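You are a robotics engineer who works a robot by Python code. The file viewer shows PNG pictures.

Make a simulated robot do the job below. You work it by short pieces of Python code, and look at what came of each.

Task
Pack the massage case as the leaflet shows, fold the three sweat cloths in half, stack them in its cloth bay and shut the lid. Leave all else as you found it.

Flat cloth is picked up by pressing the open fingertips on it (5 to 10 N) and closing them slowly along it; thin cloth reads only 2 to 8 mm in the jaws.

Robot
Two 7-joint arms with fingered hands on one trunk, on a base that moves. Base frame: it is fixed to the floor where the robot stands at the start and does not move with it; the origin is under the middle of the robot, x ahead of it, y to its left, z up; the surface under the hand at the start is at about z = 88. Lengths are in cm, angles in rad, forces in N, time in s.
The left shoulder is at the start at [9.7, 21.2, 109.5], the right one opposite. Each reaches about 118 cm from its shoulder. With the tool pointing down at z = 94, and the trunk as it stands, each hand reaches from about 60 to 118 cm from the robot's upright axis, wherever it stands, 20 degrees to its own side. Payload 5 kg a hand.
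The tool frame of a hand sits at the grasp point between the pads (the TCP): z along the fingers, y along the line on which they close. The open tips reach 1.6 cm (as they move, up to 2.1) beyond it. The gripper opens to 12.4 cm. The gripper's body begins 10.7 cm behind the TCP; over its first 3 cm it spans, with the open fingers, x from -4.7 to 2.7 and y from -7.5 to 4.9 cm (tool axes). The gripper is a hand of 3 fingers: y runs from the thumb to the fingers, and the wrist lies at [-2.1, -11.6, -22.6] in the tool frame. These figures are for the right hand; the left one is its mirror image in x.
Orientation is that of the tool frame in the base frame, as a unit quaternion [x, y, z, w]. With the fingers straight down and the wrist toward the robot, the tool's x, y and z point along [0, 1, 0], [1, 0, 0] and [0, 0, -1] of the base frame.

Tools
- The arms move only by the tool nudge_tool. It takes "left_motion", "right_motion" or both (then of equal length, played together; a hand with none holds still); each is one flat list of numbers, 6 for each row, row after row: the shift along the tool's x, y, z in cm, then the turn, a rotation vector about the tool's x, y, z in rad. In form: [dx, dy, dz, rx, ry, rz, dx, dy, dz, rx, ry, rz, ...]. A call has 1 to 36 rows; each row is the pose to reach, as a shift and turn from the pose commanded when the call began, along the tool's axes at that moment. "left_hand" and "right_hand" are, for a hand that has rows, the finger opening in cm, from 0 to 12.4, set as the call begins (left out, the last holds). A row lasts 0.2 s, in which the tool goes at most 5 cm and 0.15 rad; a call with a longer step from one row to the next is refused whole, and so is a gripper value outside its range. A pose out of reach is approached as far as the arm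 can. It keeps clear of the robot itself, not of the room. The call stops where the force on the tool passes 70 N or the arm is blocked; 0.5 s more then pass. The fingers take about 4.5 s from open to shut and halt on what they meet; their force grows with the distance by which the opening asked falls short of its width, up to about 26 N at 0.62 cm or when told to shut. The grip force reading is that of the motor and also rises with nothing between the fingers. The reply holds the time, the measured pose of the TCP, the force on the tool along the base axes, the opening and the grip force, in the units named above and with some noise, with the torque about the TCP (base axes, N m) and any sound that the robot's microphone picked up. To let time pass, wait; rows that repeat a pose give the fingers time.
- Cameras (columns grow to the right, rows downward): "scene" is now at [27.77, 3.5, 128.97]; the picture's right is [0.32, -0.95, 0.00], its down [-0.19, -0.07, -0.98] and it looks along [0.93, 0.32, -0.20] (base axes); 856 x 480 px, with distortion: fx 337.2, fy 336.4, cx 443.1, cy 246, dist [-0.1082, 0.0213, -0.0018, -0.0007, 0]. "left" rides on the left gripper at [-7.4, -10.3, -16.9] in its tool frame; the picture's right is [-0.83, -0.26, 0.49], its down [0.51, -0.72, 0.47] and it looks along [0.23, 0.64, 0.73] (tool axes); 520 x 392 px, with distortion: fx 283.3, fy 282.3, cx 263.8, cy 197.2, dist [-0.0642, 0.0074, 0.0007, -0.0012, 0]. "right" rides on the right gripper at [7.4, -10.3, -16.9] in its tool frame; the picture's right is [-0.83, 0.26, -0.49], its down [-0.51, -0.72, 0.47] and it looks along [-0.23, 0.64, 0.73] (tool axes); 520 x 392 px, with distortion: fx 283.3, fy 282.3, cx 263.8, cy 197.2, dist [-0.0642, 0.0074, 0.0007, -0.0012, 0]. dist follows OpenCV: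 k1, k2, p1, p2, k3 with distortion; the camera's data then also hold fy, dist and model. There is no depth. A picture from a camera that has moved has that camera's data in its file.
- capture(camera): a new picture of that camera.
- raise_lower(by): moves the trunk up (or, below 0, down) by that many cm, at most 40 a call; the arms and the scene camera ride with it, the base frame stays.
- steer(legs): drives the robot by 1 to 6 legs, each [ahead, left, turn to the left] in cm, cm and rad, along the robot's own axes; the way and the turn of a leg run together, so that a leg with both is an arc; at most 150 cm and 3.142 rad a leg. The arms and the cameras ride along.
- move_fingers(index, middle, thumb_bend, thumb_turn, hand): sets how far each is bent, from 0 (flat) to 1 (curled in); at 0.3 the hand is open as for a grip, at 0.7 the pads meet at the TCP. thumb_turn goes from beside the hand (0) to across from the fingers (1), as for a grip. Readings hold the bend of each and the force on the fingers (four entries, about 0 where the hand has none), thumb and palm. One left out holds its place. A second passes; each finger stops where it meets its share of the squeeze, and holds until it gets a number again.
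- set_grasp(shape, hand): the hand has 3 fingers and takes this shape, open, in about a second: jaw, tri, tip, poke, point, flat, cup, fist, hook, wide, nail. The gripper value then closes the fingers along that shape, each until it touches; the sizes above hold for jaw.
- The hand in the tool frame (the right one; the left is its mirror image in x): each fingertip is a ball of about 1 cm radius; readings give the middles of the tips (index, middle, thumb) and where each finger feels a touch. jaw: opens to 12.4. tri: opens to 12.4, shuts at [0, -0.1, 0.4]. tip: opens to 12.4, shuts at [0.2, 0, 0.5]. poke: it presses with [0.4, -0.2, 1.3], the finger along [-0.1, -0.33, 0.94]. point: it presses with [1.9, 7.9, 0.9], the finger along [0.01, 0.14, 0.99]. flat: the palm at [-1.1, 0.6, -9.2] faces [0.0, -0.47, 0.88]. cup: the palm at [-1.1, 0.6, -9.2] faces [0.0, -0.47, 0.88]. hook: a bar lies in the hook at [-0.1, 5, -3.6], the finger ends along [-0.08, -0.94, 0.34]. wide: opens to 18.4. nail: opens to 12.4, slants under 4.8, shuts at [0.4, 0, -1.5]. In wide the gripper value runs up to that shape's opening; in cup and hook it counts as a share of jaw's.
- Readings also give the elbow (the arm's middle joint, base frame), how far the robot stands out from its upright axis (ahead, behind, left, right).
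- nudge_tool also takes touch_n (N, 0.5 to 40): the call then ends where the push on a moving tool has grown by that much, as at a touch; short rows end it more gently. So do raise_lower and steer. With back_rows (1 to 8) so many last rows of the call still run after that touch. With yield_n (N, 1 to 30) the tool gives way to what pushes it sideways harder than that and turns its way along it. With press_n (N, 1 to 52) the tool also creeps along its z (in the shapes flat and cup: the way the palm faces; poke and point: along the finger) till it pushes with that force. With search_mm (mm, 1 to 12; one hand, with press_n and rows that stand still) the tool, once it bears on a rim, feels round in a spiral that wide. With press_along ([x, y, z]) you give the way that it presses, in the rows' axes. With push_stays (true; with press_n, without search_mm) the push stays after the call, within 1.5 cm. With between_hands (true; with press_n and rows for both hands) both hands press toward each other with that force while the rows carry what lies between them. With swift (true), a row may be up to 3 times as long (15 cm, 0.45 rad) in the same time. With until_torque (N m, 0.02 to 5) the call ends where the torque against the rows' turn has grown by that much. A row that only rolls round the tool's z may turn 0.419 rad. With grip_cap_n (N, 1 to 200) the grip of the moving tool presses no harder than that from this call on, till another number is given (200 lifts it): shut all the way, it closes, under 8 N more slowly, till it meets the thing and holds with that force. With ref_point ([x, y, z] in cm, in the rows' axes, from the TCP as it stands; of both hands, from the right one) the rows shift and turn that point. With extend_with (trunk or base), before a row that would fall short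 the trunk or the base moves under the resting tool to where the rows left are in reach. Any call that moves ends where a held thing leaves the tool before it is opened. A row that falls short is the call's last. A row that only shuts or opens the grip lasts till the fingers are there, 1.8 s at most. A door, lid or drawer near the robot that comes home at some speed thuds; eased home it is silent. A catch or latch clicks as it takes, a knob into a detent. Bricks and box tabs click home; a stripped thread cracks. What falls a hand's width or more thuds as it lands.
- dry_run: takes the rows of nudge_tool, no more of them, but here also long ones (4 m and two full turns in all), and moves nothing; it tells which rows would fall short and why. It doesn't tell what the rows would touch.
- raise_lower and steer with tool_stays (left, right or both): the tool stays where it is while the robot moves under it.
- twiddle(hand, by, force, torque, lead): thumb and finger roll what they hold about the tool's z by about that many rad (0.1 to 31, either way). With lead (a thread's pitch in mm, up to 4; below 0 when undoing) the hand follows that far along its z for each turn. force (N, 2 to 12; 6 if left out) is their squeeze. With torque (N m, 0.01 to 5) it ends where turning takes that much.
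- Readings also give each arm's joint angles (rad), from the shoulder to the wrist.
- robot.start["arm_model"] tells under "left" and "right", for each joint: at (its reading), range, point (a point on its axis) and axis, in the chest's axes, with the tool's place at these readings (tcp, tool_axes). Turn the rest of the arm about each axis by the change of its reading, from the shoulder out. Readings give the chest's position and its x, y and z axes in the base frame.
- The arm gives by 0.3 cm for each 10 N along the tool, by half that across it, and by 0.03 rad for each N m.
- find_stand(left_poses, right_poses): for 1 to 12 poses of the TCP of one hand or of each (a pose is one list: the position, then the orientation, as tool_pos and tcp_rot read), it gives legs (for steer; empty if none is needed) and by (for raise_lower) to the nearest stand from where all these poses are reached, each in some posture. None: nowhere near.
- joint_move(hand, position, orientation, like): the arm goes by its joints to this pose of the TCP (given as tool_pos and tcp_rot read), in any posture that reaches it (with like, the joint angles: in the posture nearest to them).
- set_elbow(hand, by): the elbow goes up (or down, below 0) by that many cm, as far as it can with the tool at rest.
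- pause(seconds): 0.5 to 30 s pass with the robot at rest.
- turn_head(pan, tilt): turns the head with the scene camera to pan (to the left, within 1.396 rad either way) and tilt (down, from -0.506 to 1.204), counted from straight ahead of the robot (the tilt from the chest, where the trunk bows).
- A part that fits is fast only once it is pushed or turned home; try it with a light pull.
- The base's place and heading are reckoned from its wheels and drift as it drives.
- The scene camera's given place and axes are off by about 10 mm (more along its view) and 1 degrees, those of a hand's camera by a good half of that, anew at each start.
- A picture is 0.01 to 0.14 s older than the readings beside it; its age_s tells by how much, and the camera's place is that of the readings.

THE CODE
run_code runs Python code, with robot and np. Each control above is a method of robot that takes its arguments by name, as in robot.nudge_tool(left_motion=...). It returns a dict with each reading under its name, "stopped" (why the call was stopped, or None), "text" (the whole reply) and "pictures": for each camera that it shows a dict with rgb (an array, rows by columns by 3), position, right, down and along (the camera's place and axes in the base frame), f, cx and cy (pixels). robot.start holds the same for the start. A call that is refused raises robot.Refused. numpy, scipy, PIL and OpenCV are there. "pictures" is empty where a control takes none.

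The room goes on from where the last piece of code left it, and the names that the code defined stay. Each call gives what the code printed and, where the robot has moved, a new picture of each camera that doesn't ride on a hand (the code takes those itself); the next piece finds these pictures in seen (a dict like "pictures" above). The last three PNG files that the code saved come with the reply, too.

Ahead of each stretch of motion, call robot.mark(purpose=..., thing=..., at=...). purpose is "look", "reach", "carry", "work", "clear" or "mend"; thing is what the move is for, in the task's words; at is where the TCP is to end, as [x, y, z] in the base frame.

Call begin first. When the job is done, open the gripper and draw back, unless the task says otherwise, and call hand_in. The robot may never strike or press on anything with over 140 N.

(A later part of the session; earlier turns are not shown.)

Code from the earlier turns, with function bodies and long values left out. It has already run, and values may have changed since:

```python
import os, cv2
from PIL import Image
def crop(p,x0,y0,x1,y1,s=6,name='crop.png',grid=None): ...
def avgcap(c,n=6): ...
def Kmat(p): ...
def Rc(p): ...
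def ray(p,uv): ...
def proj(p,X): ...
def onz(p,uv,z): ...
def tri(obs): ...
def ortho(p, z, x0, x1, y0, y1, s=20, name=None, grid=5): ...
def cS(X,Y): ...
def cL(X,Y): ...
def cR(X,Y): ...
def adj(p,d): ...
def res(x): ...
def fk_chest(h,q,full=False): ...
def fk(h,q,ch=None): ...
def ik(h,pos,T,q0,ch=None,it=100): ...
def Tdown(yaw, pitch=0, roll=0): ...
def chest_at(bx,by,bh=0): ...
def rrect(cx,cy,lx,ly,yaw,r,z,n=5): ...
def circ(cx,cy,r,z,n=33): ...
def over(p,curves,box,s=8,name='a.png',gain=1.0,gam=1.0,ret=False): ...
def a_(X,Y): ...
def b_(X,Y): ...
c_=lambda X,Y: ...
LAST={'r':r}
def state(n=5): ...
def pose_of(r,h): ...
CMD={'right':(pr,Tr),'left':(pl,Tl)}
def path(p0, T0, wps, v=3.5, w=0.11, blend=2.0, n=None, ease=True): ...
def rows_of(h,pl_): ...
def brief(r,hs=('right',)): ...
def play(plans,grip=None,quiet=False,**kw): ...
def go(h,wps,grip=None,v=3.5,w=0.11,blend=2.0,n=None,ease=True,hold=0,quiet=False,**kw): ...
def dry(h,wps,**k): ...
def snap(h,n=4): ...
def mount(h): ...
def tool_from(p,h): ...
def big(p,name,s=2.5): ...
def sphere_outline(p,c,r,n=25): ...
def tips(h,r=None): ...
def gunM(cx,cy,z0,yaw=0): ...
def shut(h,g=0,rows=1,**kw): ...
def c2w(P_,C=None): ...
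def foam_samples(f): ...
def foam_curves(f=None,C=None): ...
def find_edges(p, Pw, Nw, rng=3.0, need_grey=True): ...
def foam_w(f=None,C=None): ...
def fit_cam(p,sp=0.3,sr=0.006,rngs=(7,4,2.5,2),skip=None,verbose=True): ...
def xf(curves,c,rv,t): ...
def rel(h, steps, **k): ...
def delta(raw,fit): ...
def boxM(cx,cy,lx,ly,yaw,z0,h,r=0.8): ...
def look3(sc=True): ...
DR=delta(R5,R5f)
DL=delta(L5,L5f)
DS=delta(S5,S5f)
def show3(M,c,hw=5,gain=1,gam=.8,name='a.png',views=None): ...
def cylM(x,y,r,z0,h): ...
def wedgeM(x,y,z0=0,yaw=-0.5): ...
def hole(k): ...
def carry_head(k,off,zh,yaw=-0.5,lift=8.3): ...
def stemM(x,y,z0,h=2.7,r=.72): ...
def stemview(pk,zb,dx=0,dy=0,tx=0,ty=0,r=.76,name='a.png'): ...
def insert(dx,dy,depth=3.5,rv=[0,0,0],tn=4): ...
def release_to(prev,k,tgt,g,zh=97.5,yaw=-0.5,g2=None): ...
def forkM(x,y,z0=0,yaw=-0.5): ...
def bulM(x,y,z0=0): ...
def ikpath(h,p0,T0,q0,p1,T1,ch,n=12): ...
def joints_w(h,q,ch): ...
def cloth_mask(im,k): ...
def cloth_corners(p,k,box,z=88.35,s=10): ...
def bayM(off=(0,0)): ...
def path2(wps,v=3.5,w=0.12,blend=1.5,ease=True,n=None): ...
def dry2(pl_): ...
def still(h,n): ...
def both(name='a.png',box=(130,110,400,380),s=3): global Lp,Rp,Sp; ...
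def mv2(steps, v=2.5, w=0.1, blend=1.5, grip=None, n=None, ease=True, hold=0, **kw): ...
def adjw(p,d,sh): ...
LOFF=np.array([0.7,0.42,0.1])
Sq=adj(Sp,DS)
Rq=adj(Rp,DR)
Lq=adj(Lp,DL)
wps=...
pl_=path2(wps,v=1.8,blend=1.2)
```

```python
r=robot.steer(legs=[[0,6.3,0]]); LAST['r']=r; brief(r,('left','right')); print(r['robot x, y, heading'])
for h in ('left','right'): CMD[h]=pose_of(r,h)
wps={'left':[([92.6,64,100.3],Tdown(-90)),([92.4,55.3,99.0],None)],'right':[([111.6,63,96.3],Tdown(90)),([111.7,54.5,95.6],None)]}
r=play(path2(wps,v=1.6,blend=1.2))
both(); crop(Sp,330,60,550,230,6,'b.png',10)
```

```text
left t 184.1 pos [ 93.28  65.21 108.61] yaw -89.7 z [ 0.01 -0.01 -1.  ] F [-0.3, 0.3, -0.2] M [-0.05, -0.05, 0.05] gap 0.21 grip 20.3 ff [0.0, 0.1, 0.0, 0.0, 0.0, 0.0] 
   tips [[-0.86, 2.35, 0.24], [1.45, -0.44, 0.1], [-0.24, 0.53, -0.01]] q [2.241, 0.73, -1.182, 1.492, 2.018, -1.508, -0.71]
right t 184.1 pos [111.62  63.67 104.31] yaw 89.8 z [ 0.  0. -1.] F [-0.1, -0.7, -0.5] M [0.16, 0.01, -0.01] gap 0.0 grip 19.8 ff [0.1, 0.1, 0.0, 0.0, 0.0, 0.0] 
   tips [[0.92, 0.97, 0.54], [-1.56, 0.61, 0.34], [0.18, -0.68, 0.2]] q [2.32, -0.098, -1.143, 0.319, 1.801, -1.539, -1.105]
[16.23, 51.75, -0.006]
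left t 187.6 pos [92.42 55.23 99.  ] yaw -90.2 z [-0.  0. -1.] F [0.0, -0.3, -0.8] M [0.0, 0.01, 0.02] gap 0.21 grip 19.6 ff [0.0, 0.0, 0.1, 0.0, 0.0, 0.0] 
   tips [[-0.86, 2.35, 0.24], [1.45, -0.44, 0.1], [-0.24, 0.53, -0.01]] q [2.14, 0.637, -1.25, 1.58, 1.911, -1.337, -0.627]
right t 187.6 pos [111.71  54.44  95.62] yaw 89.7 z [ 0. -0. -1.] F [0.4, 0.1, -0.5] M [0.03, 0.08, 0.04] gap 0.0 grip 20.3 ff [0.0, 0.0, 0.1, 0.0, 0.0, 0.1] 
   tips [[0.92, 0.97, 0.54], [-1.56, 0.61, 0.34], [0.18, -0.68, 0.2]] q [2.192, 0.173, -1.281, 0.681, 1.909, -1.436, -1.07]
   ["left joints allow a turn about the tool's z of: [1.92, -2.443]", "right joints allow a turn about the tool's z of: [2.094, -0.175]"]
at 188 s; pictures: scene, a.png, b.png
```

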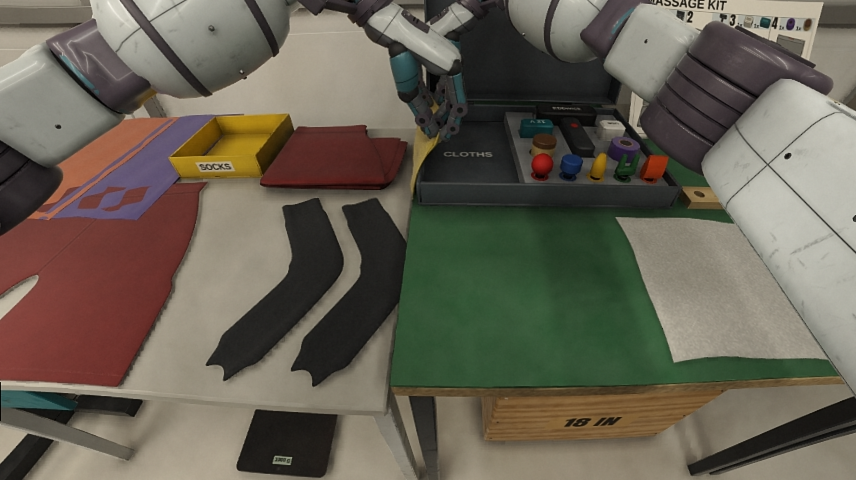

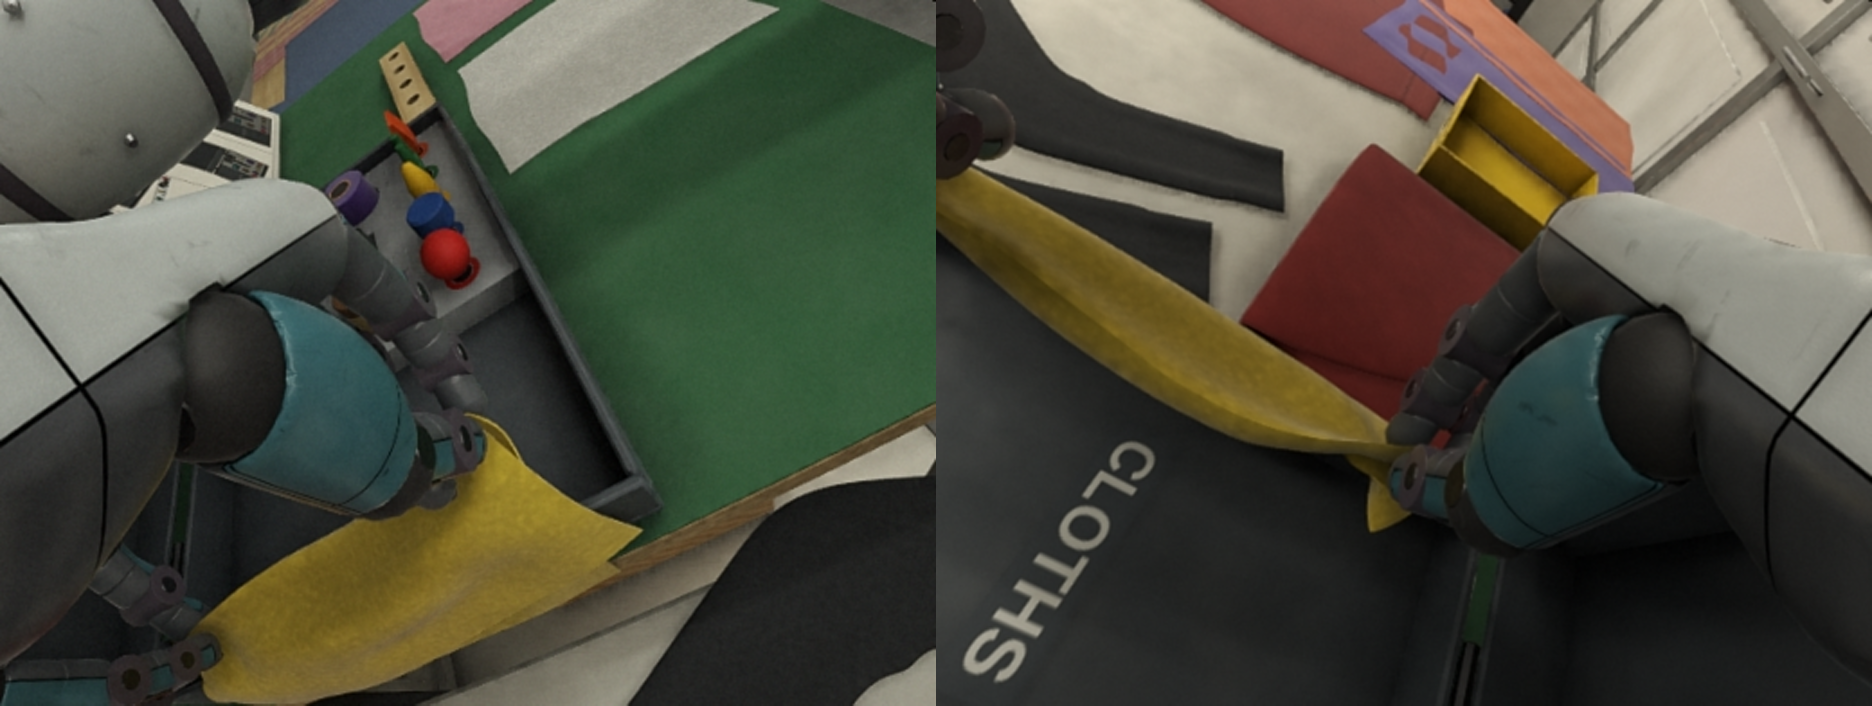

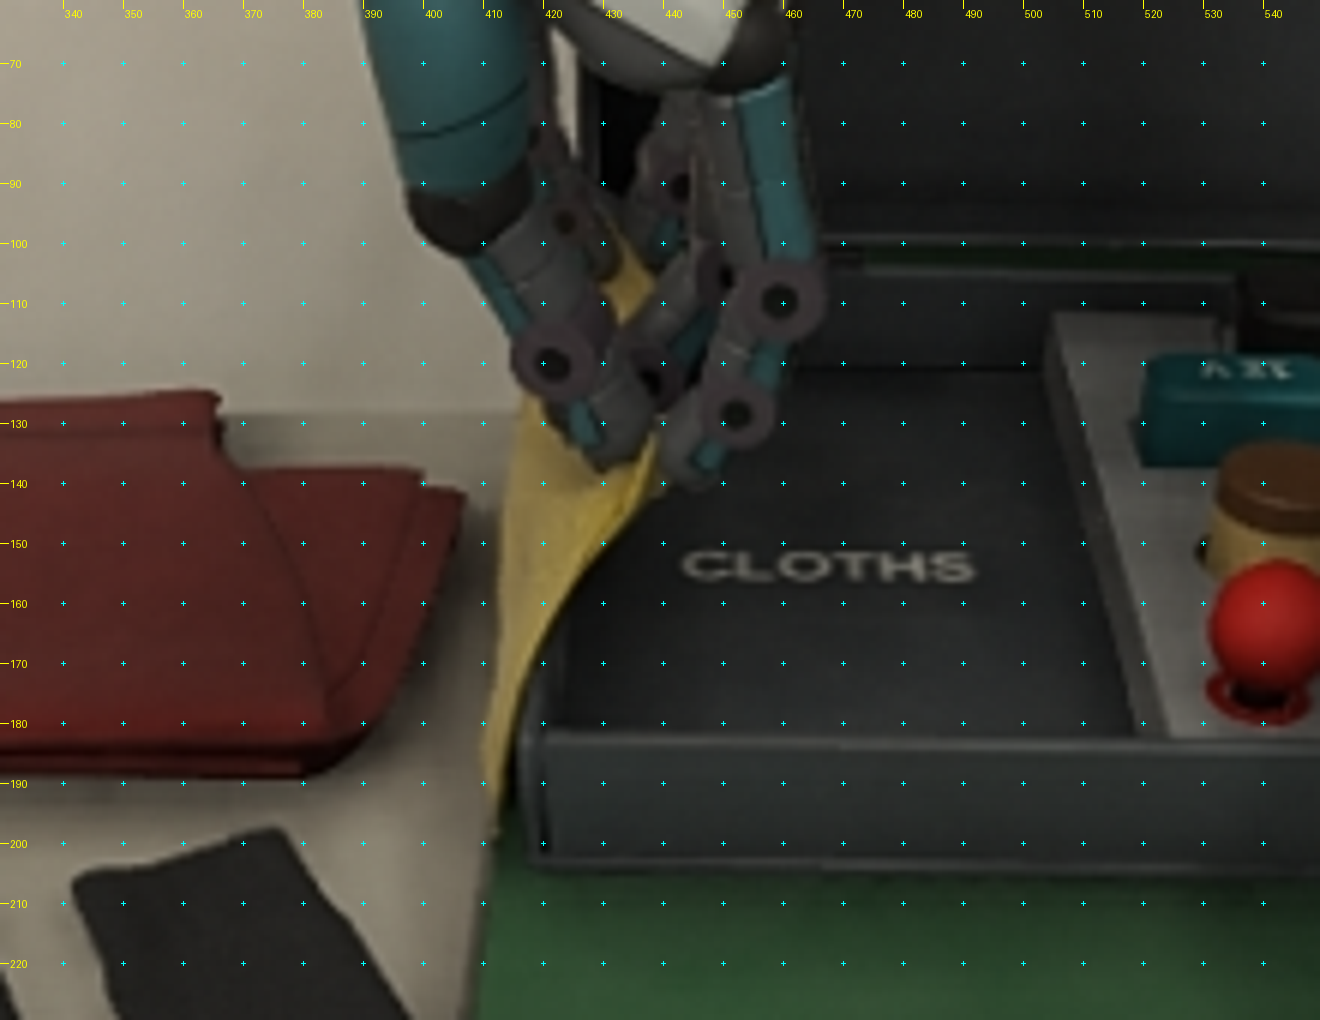

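```python
crop(Rp,190,200,330,330,7,'a.png',10); crop(Lp,60,290,200,392,7,'b.png',10)
Sq=adj(Sp,DS); over(Sq,bayM()+foam_curves(),(400,85,700,215),5,'c.png',1.2,.7)
```

```text
at 188 s; pictures: a.png, b.png, c.png
```

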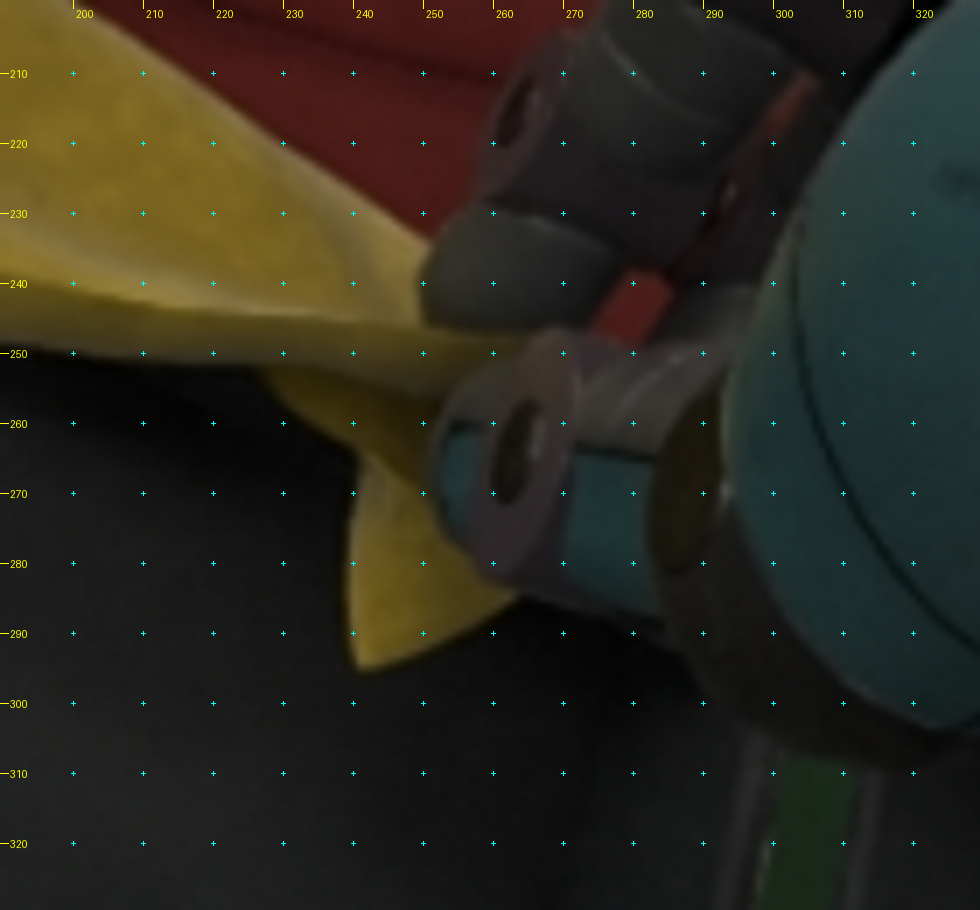

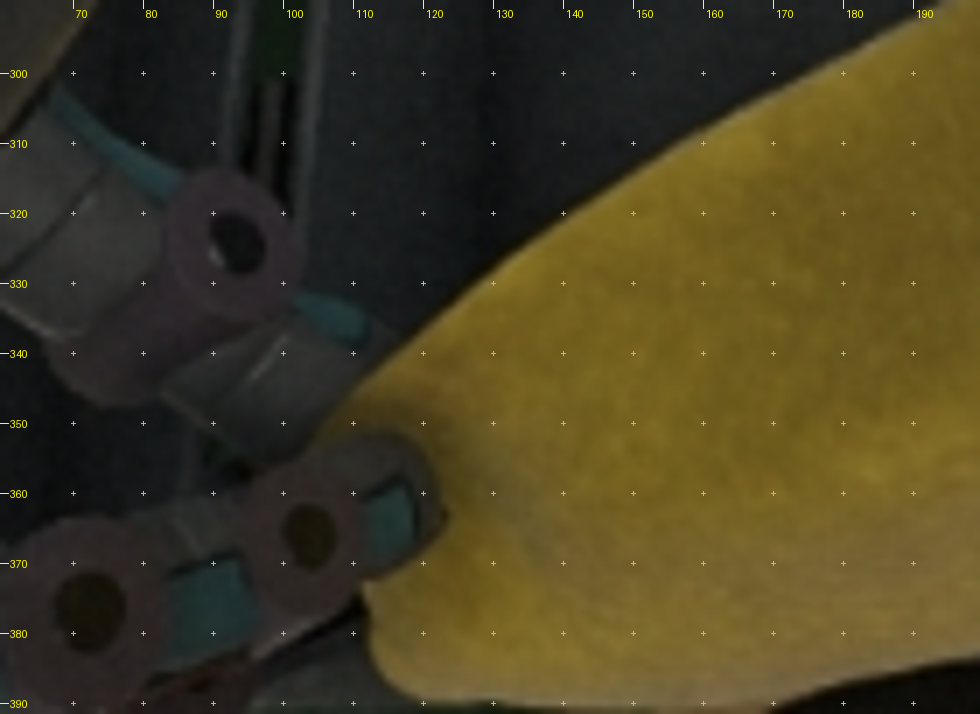

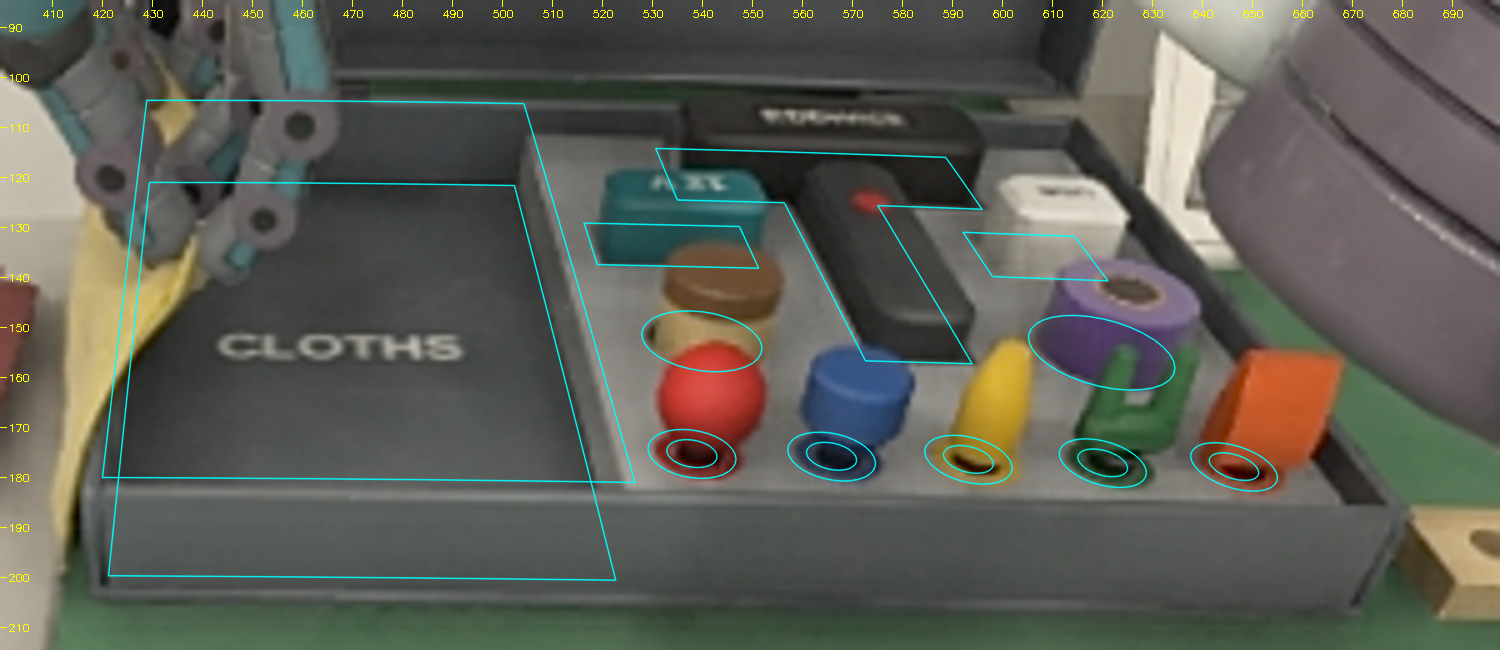

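```python
print([onz(adj(Rp,DR),(240.5,295),z) for z in (89,91,93)])
wps={'left':[([92.5,47.5,97.5],None)],'right':[([111.7,47.5,94.3],None)]}
r=play(path2(wps,v=1.5))
both(); crop(Sp,380,80,560,220,7,'b.png',10)
```

```text
[array([113.03,  53.71,  89.  ]), array([112.28,  52.92,  91.  ]), array([111.54,  52.13,  93.  ])]
left t 189.9 pos [92.5  47.54 97.51] yaw -90.2 z [-0.  0. -1.] F [-0.1, -0.2, -0.2] M [0.02, -0.01, 0.02] gap 0.21 grip 20.2 ff [0.0, 0.0, 0.1, 0.1, 0.0, 0.1] 
   tips [[-0.86, 2.35, 0.24], [1.45, -0.44, 0.1], [-0.24, 0.53, -0.01]] q [2.143, 0.517, -1.279, 1.548, 1.859, -1.283, -0.555]
right t 189.9 pos [111.72  47.51  94.32] yaw 89.7 z [ 0. -0. -1.] F [0.2, -0.2, -0.1] M [0.05, 0.05, 0.02] gap 0.0 grip 19.8 ff [0.0, 0.0, 0.0, 0.0, 0.1, 0.1] 
   tips [[0.92, 0.97, 0.54], [-1.56, 0.61, 0.34], [0.18, -0.68, 0.2]] q [2.171, 0.281, -1.281, 0.744, 1.925, -1.457, -1.112]
   ["left joints allow a turn about the tool's z of: [1.92, -2.269]", "right joints allow a turn about the tool's z of: [1.92, -0.175]"]
at 190 s; pictures: scene, a.png, b.png
```

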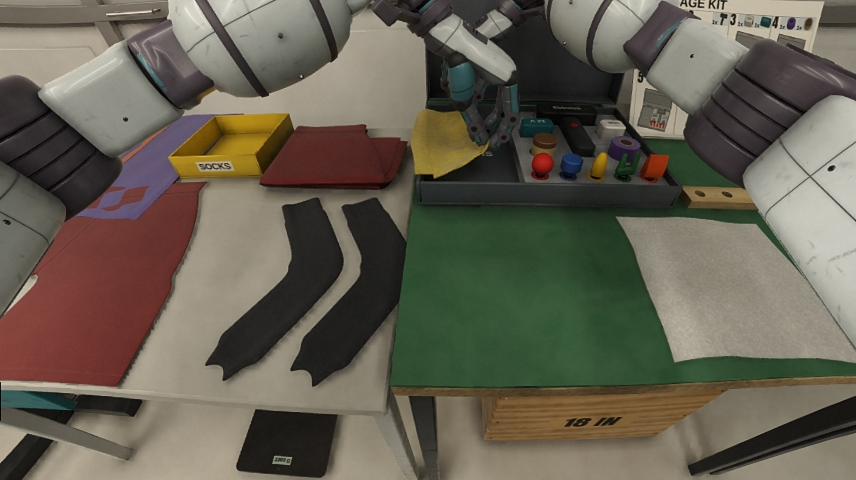

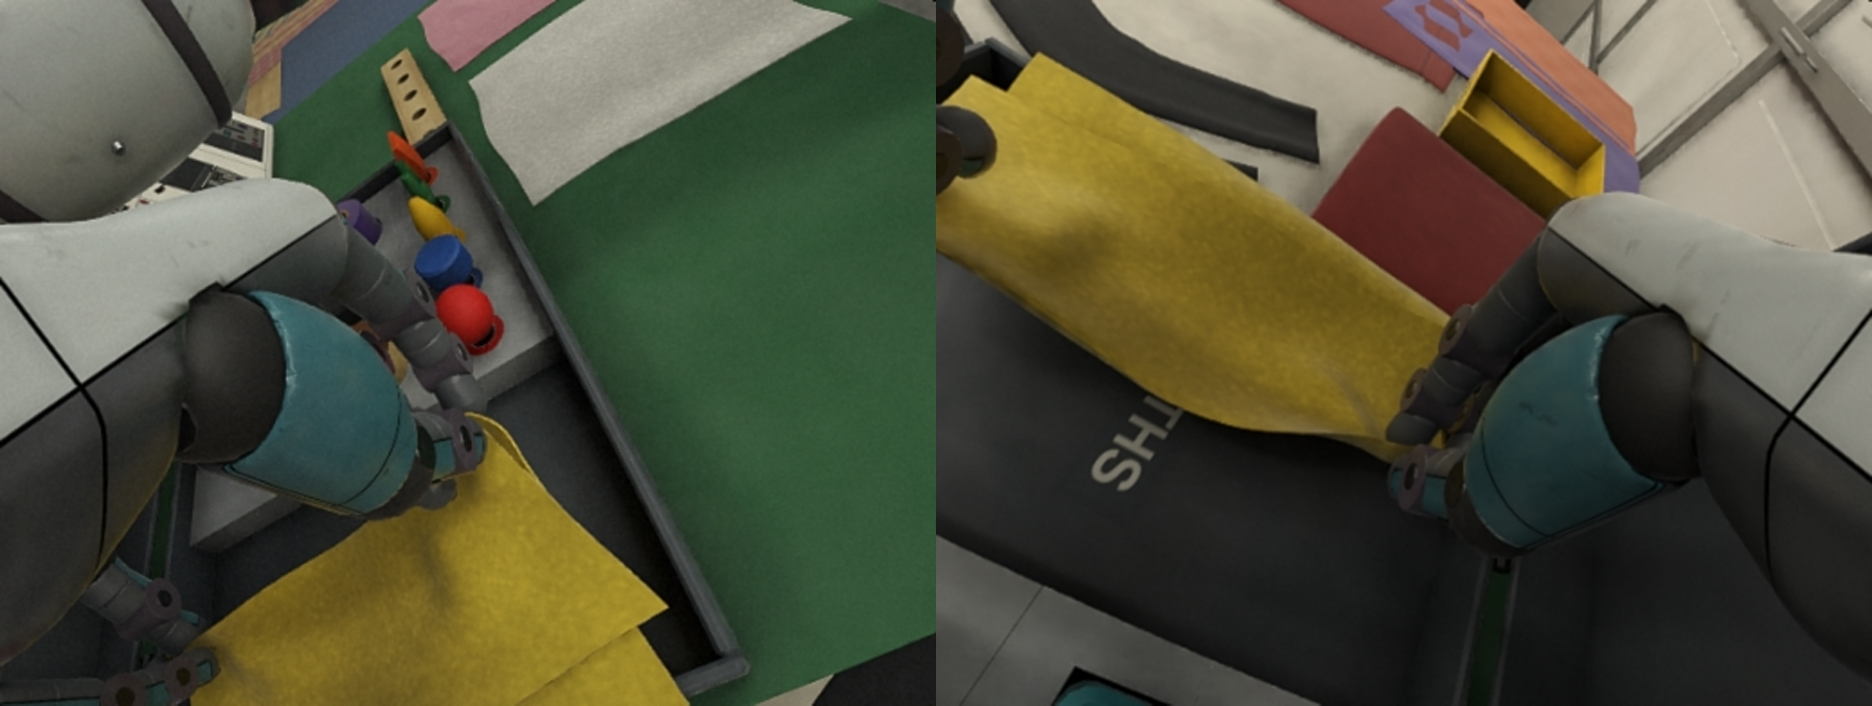

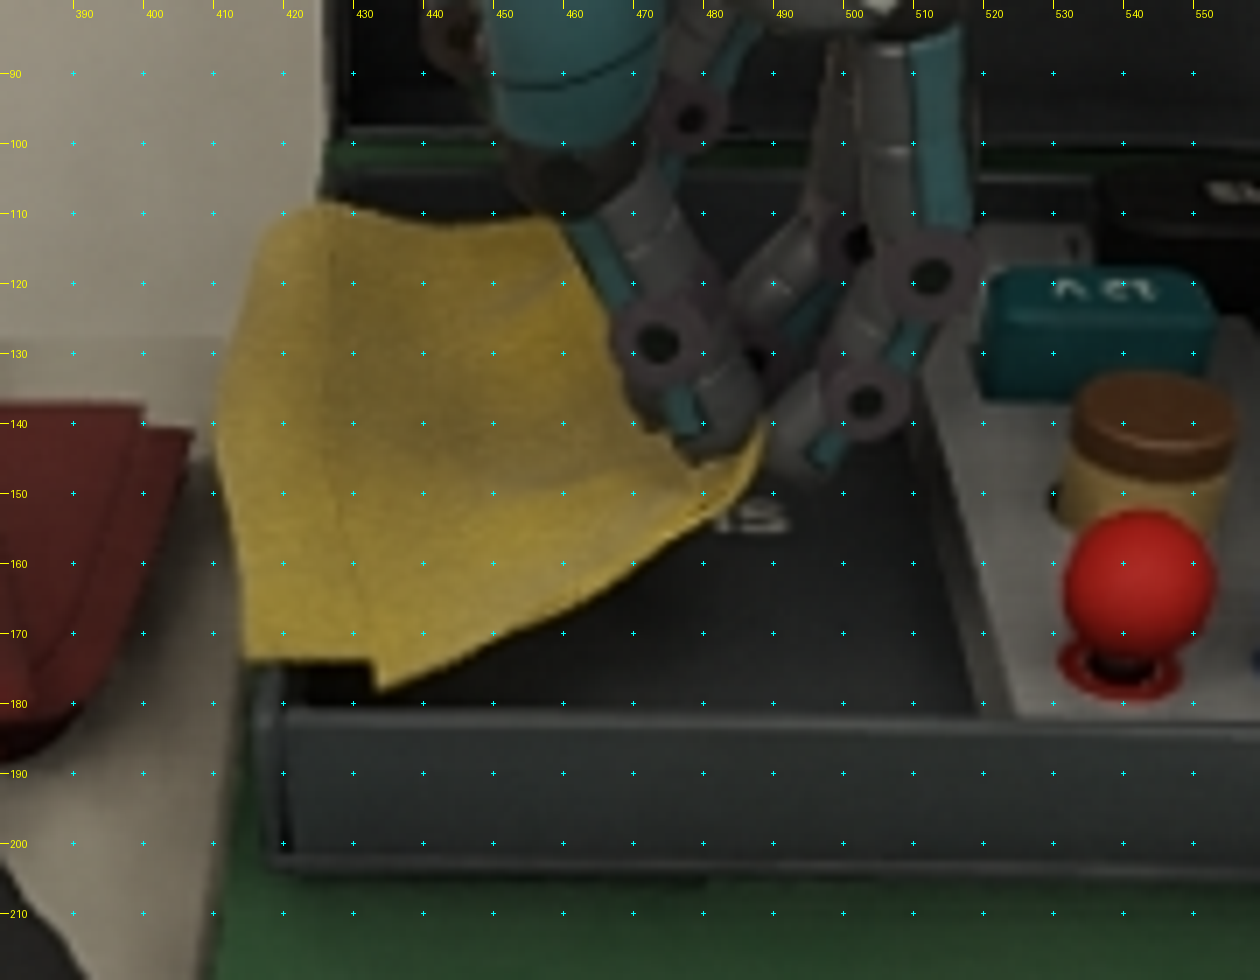

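```python
wps={'left':[([92.6,44.2,97.0],None),([92.8,44.2,93.0],None)],'right':[([111.8,44.0,94.0],None),([112.0,43.8,92.0],None)]}
r=play(path2(wps,v=1.2,blend=1.0))
both(); crop(Sp,380,80,560,220,7,'b.png',10)
```

```text
left t 192.2 pos [92.8  44.2  92.96] yaw -90.2 z [-0.  0. -1.] F [-0.4, -0.3, -0.1] M [0.03, -0.06, 0.04] gap 0.21 grip 19.9 ff [0.0, 0.0, 0.0, 0.0, 0.0, 0.0] 
   tips [[-0.86, 2.35, 0.24], [1.45, -0.44, 0.1], [-0.36, 0.69, -0.06]] q [2.1, 0.468, -1.312, 1.531, 1.808, -1.225, -0.548]
right t 192.2 pos [112.01  43.82  92.02] yaw 89.7 z [ 0. -0. -1.] F [0.3, -0.2, 0.0] M [0.03, 0.07, 0.03] gap 0.0 grip 20.1 ff [0.0, 0.1, 0.0, 0.0, 0.0, 0.1] 
   tips [[0.92, 0.97, 0.54], [-1.56, 0.61, 0.34], [0.18, -0.68, 0.2]] q [2.14, 0.319, -1.26, 0.744, 1.909, -1.468, -1.157]
   ["left joints allow a turn about the tool's z of: [1.745, -2.269]", "right joints allow a turn about the tool's z of: [2.094, -0.349]"]
at 192 s; pictures: scene, a.png, b.png
```

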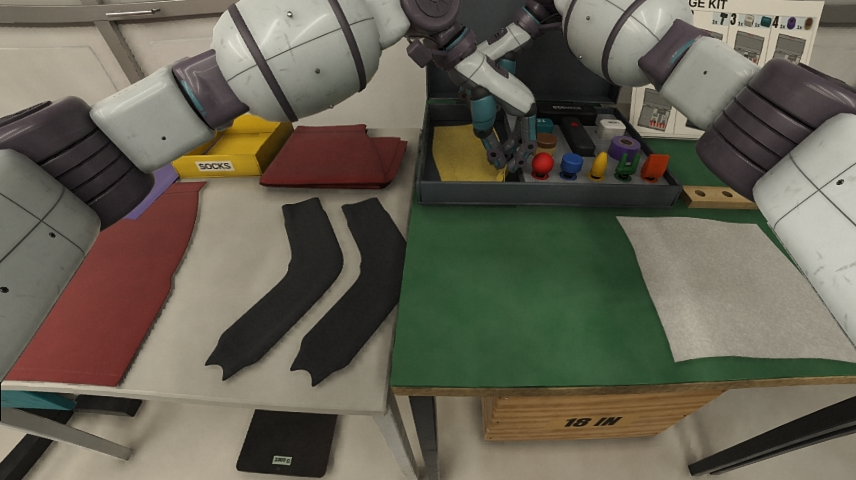

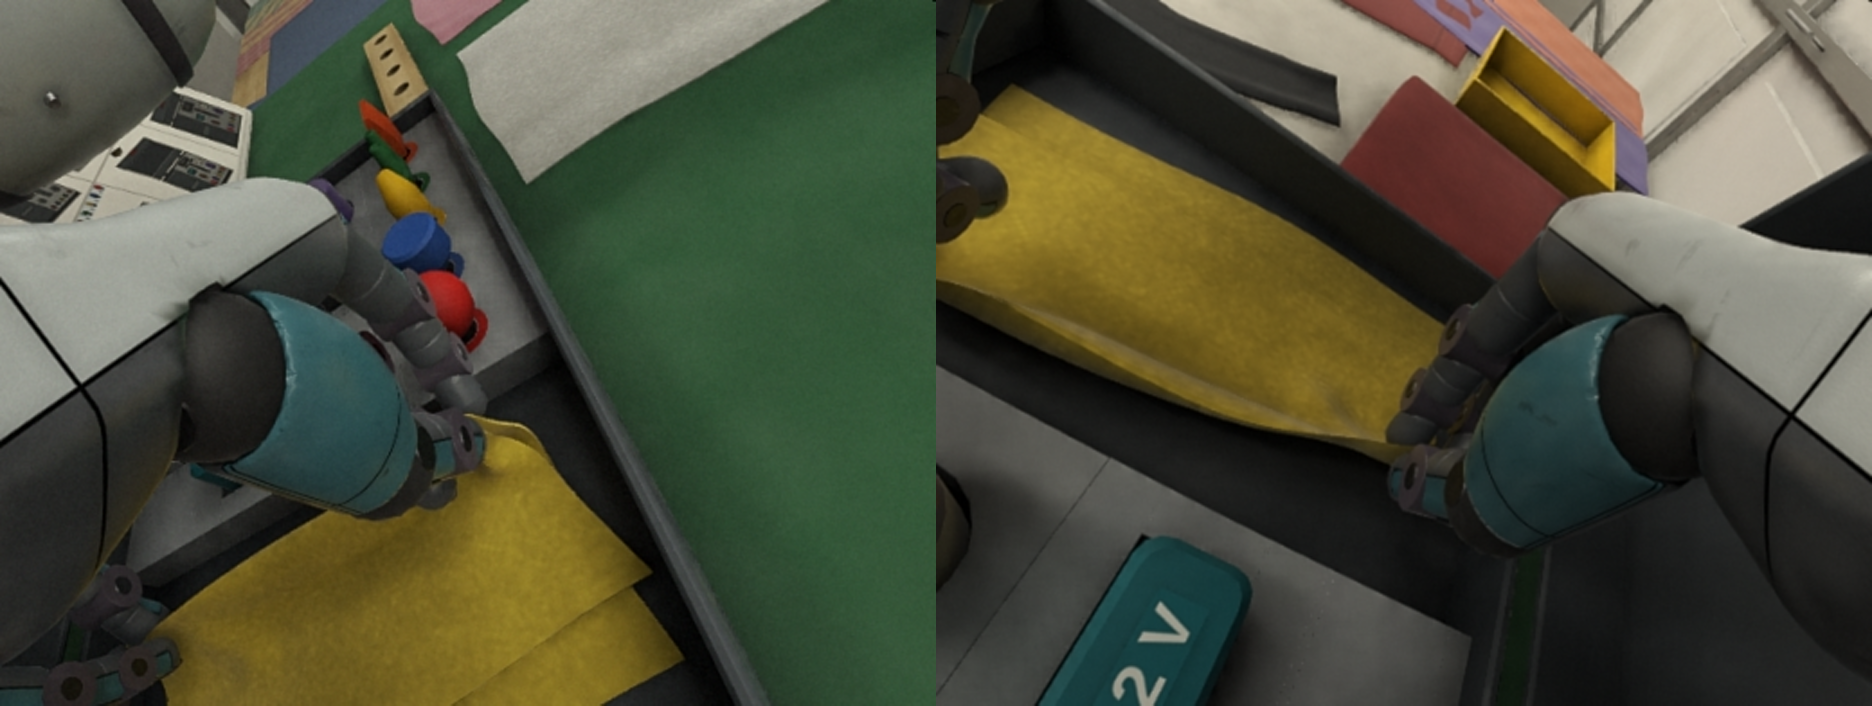

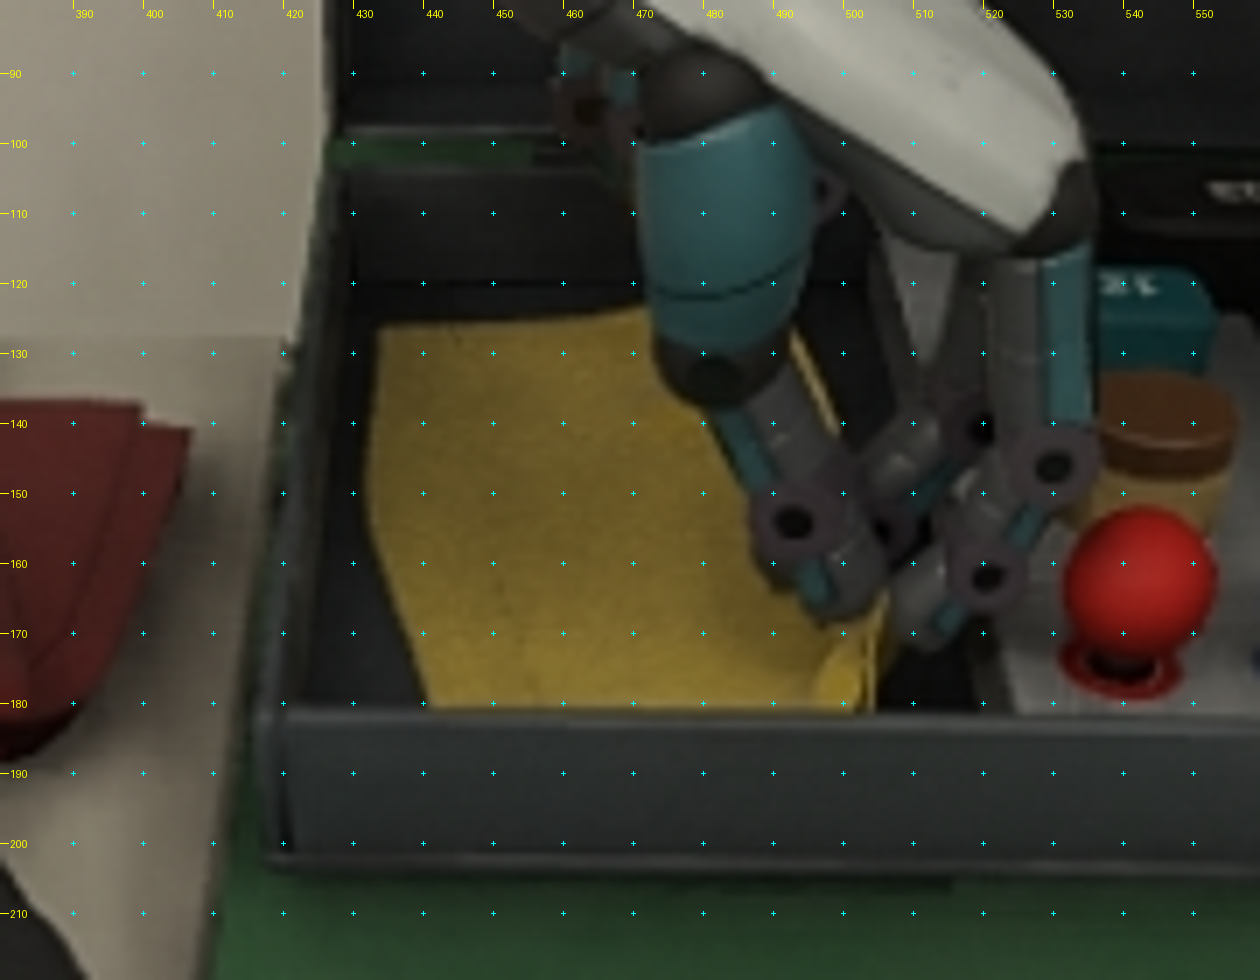

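```python
def bayview(name='b.png',z=89.2,views=None):
    vs_=views or (adjw(Lp,DL,LOFF),adj(Rp,DR),adj(Sp,DS)); ims=[]
    for p in vs_:
        q=dict(p); q['rgb']=np.clip(255*1.25*(p['rgb']/255.)**.75,0,255).astype(np.uint8)
        im=ortho(q,z,85,119,35,59,25,None,5)
        b=bayM()[0]; cv2.polylines(im,[np.c_[(59-b[:,1])*25,(119-b[:,0])*25].astype(np.int32)],False,(255,0,0),1)
        ims.append(im)
    Image.fromarray(np.hstack(ims)).save(name)
LOFF=np.array([0.6,0.6,0.1])
bayview('c.png')
wps={'left':[([92.8,46.2,91.3],None)],'right':[([112.0,44.4,91.0],None)]}
r=play(path2(wps,v=0.8))
both(); bayview()
```

```text
left t 194.3 pos [92.82 46.18 91.32] yaw -90.2 z [-0.  0. -1.] F [0.0, -0.8, 0.3] M [-0.01, -0.04, 0.03] gap 0.23 grip 20.3 ff [0.1, 0.1, 0.1, 0.0, 0.1, 0.0] 
   tips [[-0.86, 2.35, 0.24], [1.45, -0.44, 0.1], [-0.36, 0.69, -0.06]] q [2.072, 0.503, -1.311, 1.55, 1.803, -1.22, -0.574]
right t 194.3 pos [111.98  44.46  91.  ] yaw 89.7 z [ 0. -0. -1.] F [0.6, -0.5, 0.4] M [0.06, 0.11, 0.05] gap 0.0 grip 19.7 ff [0.0, 0.0, 0.0, 0.0, 0.1, 0.1] 
   tips [[0.92, 0.97, 0.54], [-1.56, 0.61, 0.34], [0.18, -0.68, 0.2]] q [2.133, 0.316, -1.283, 0.747, 1.923, -1.447, -1.159]
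   ["left joints allow a turn about the tool's z of: [1.92, -2.269]", "right joints allow a turn about the tool's z of: [2.618, -0.349]"]
at 194 s; pictures: scene, c.png, a.png, b.png
```

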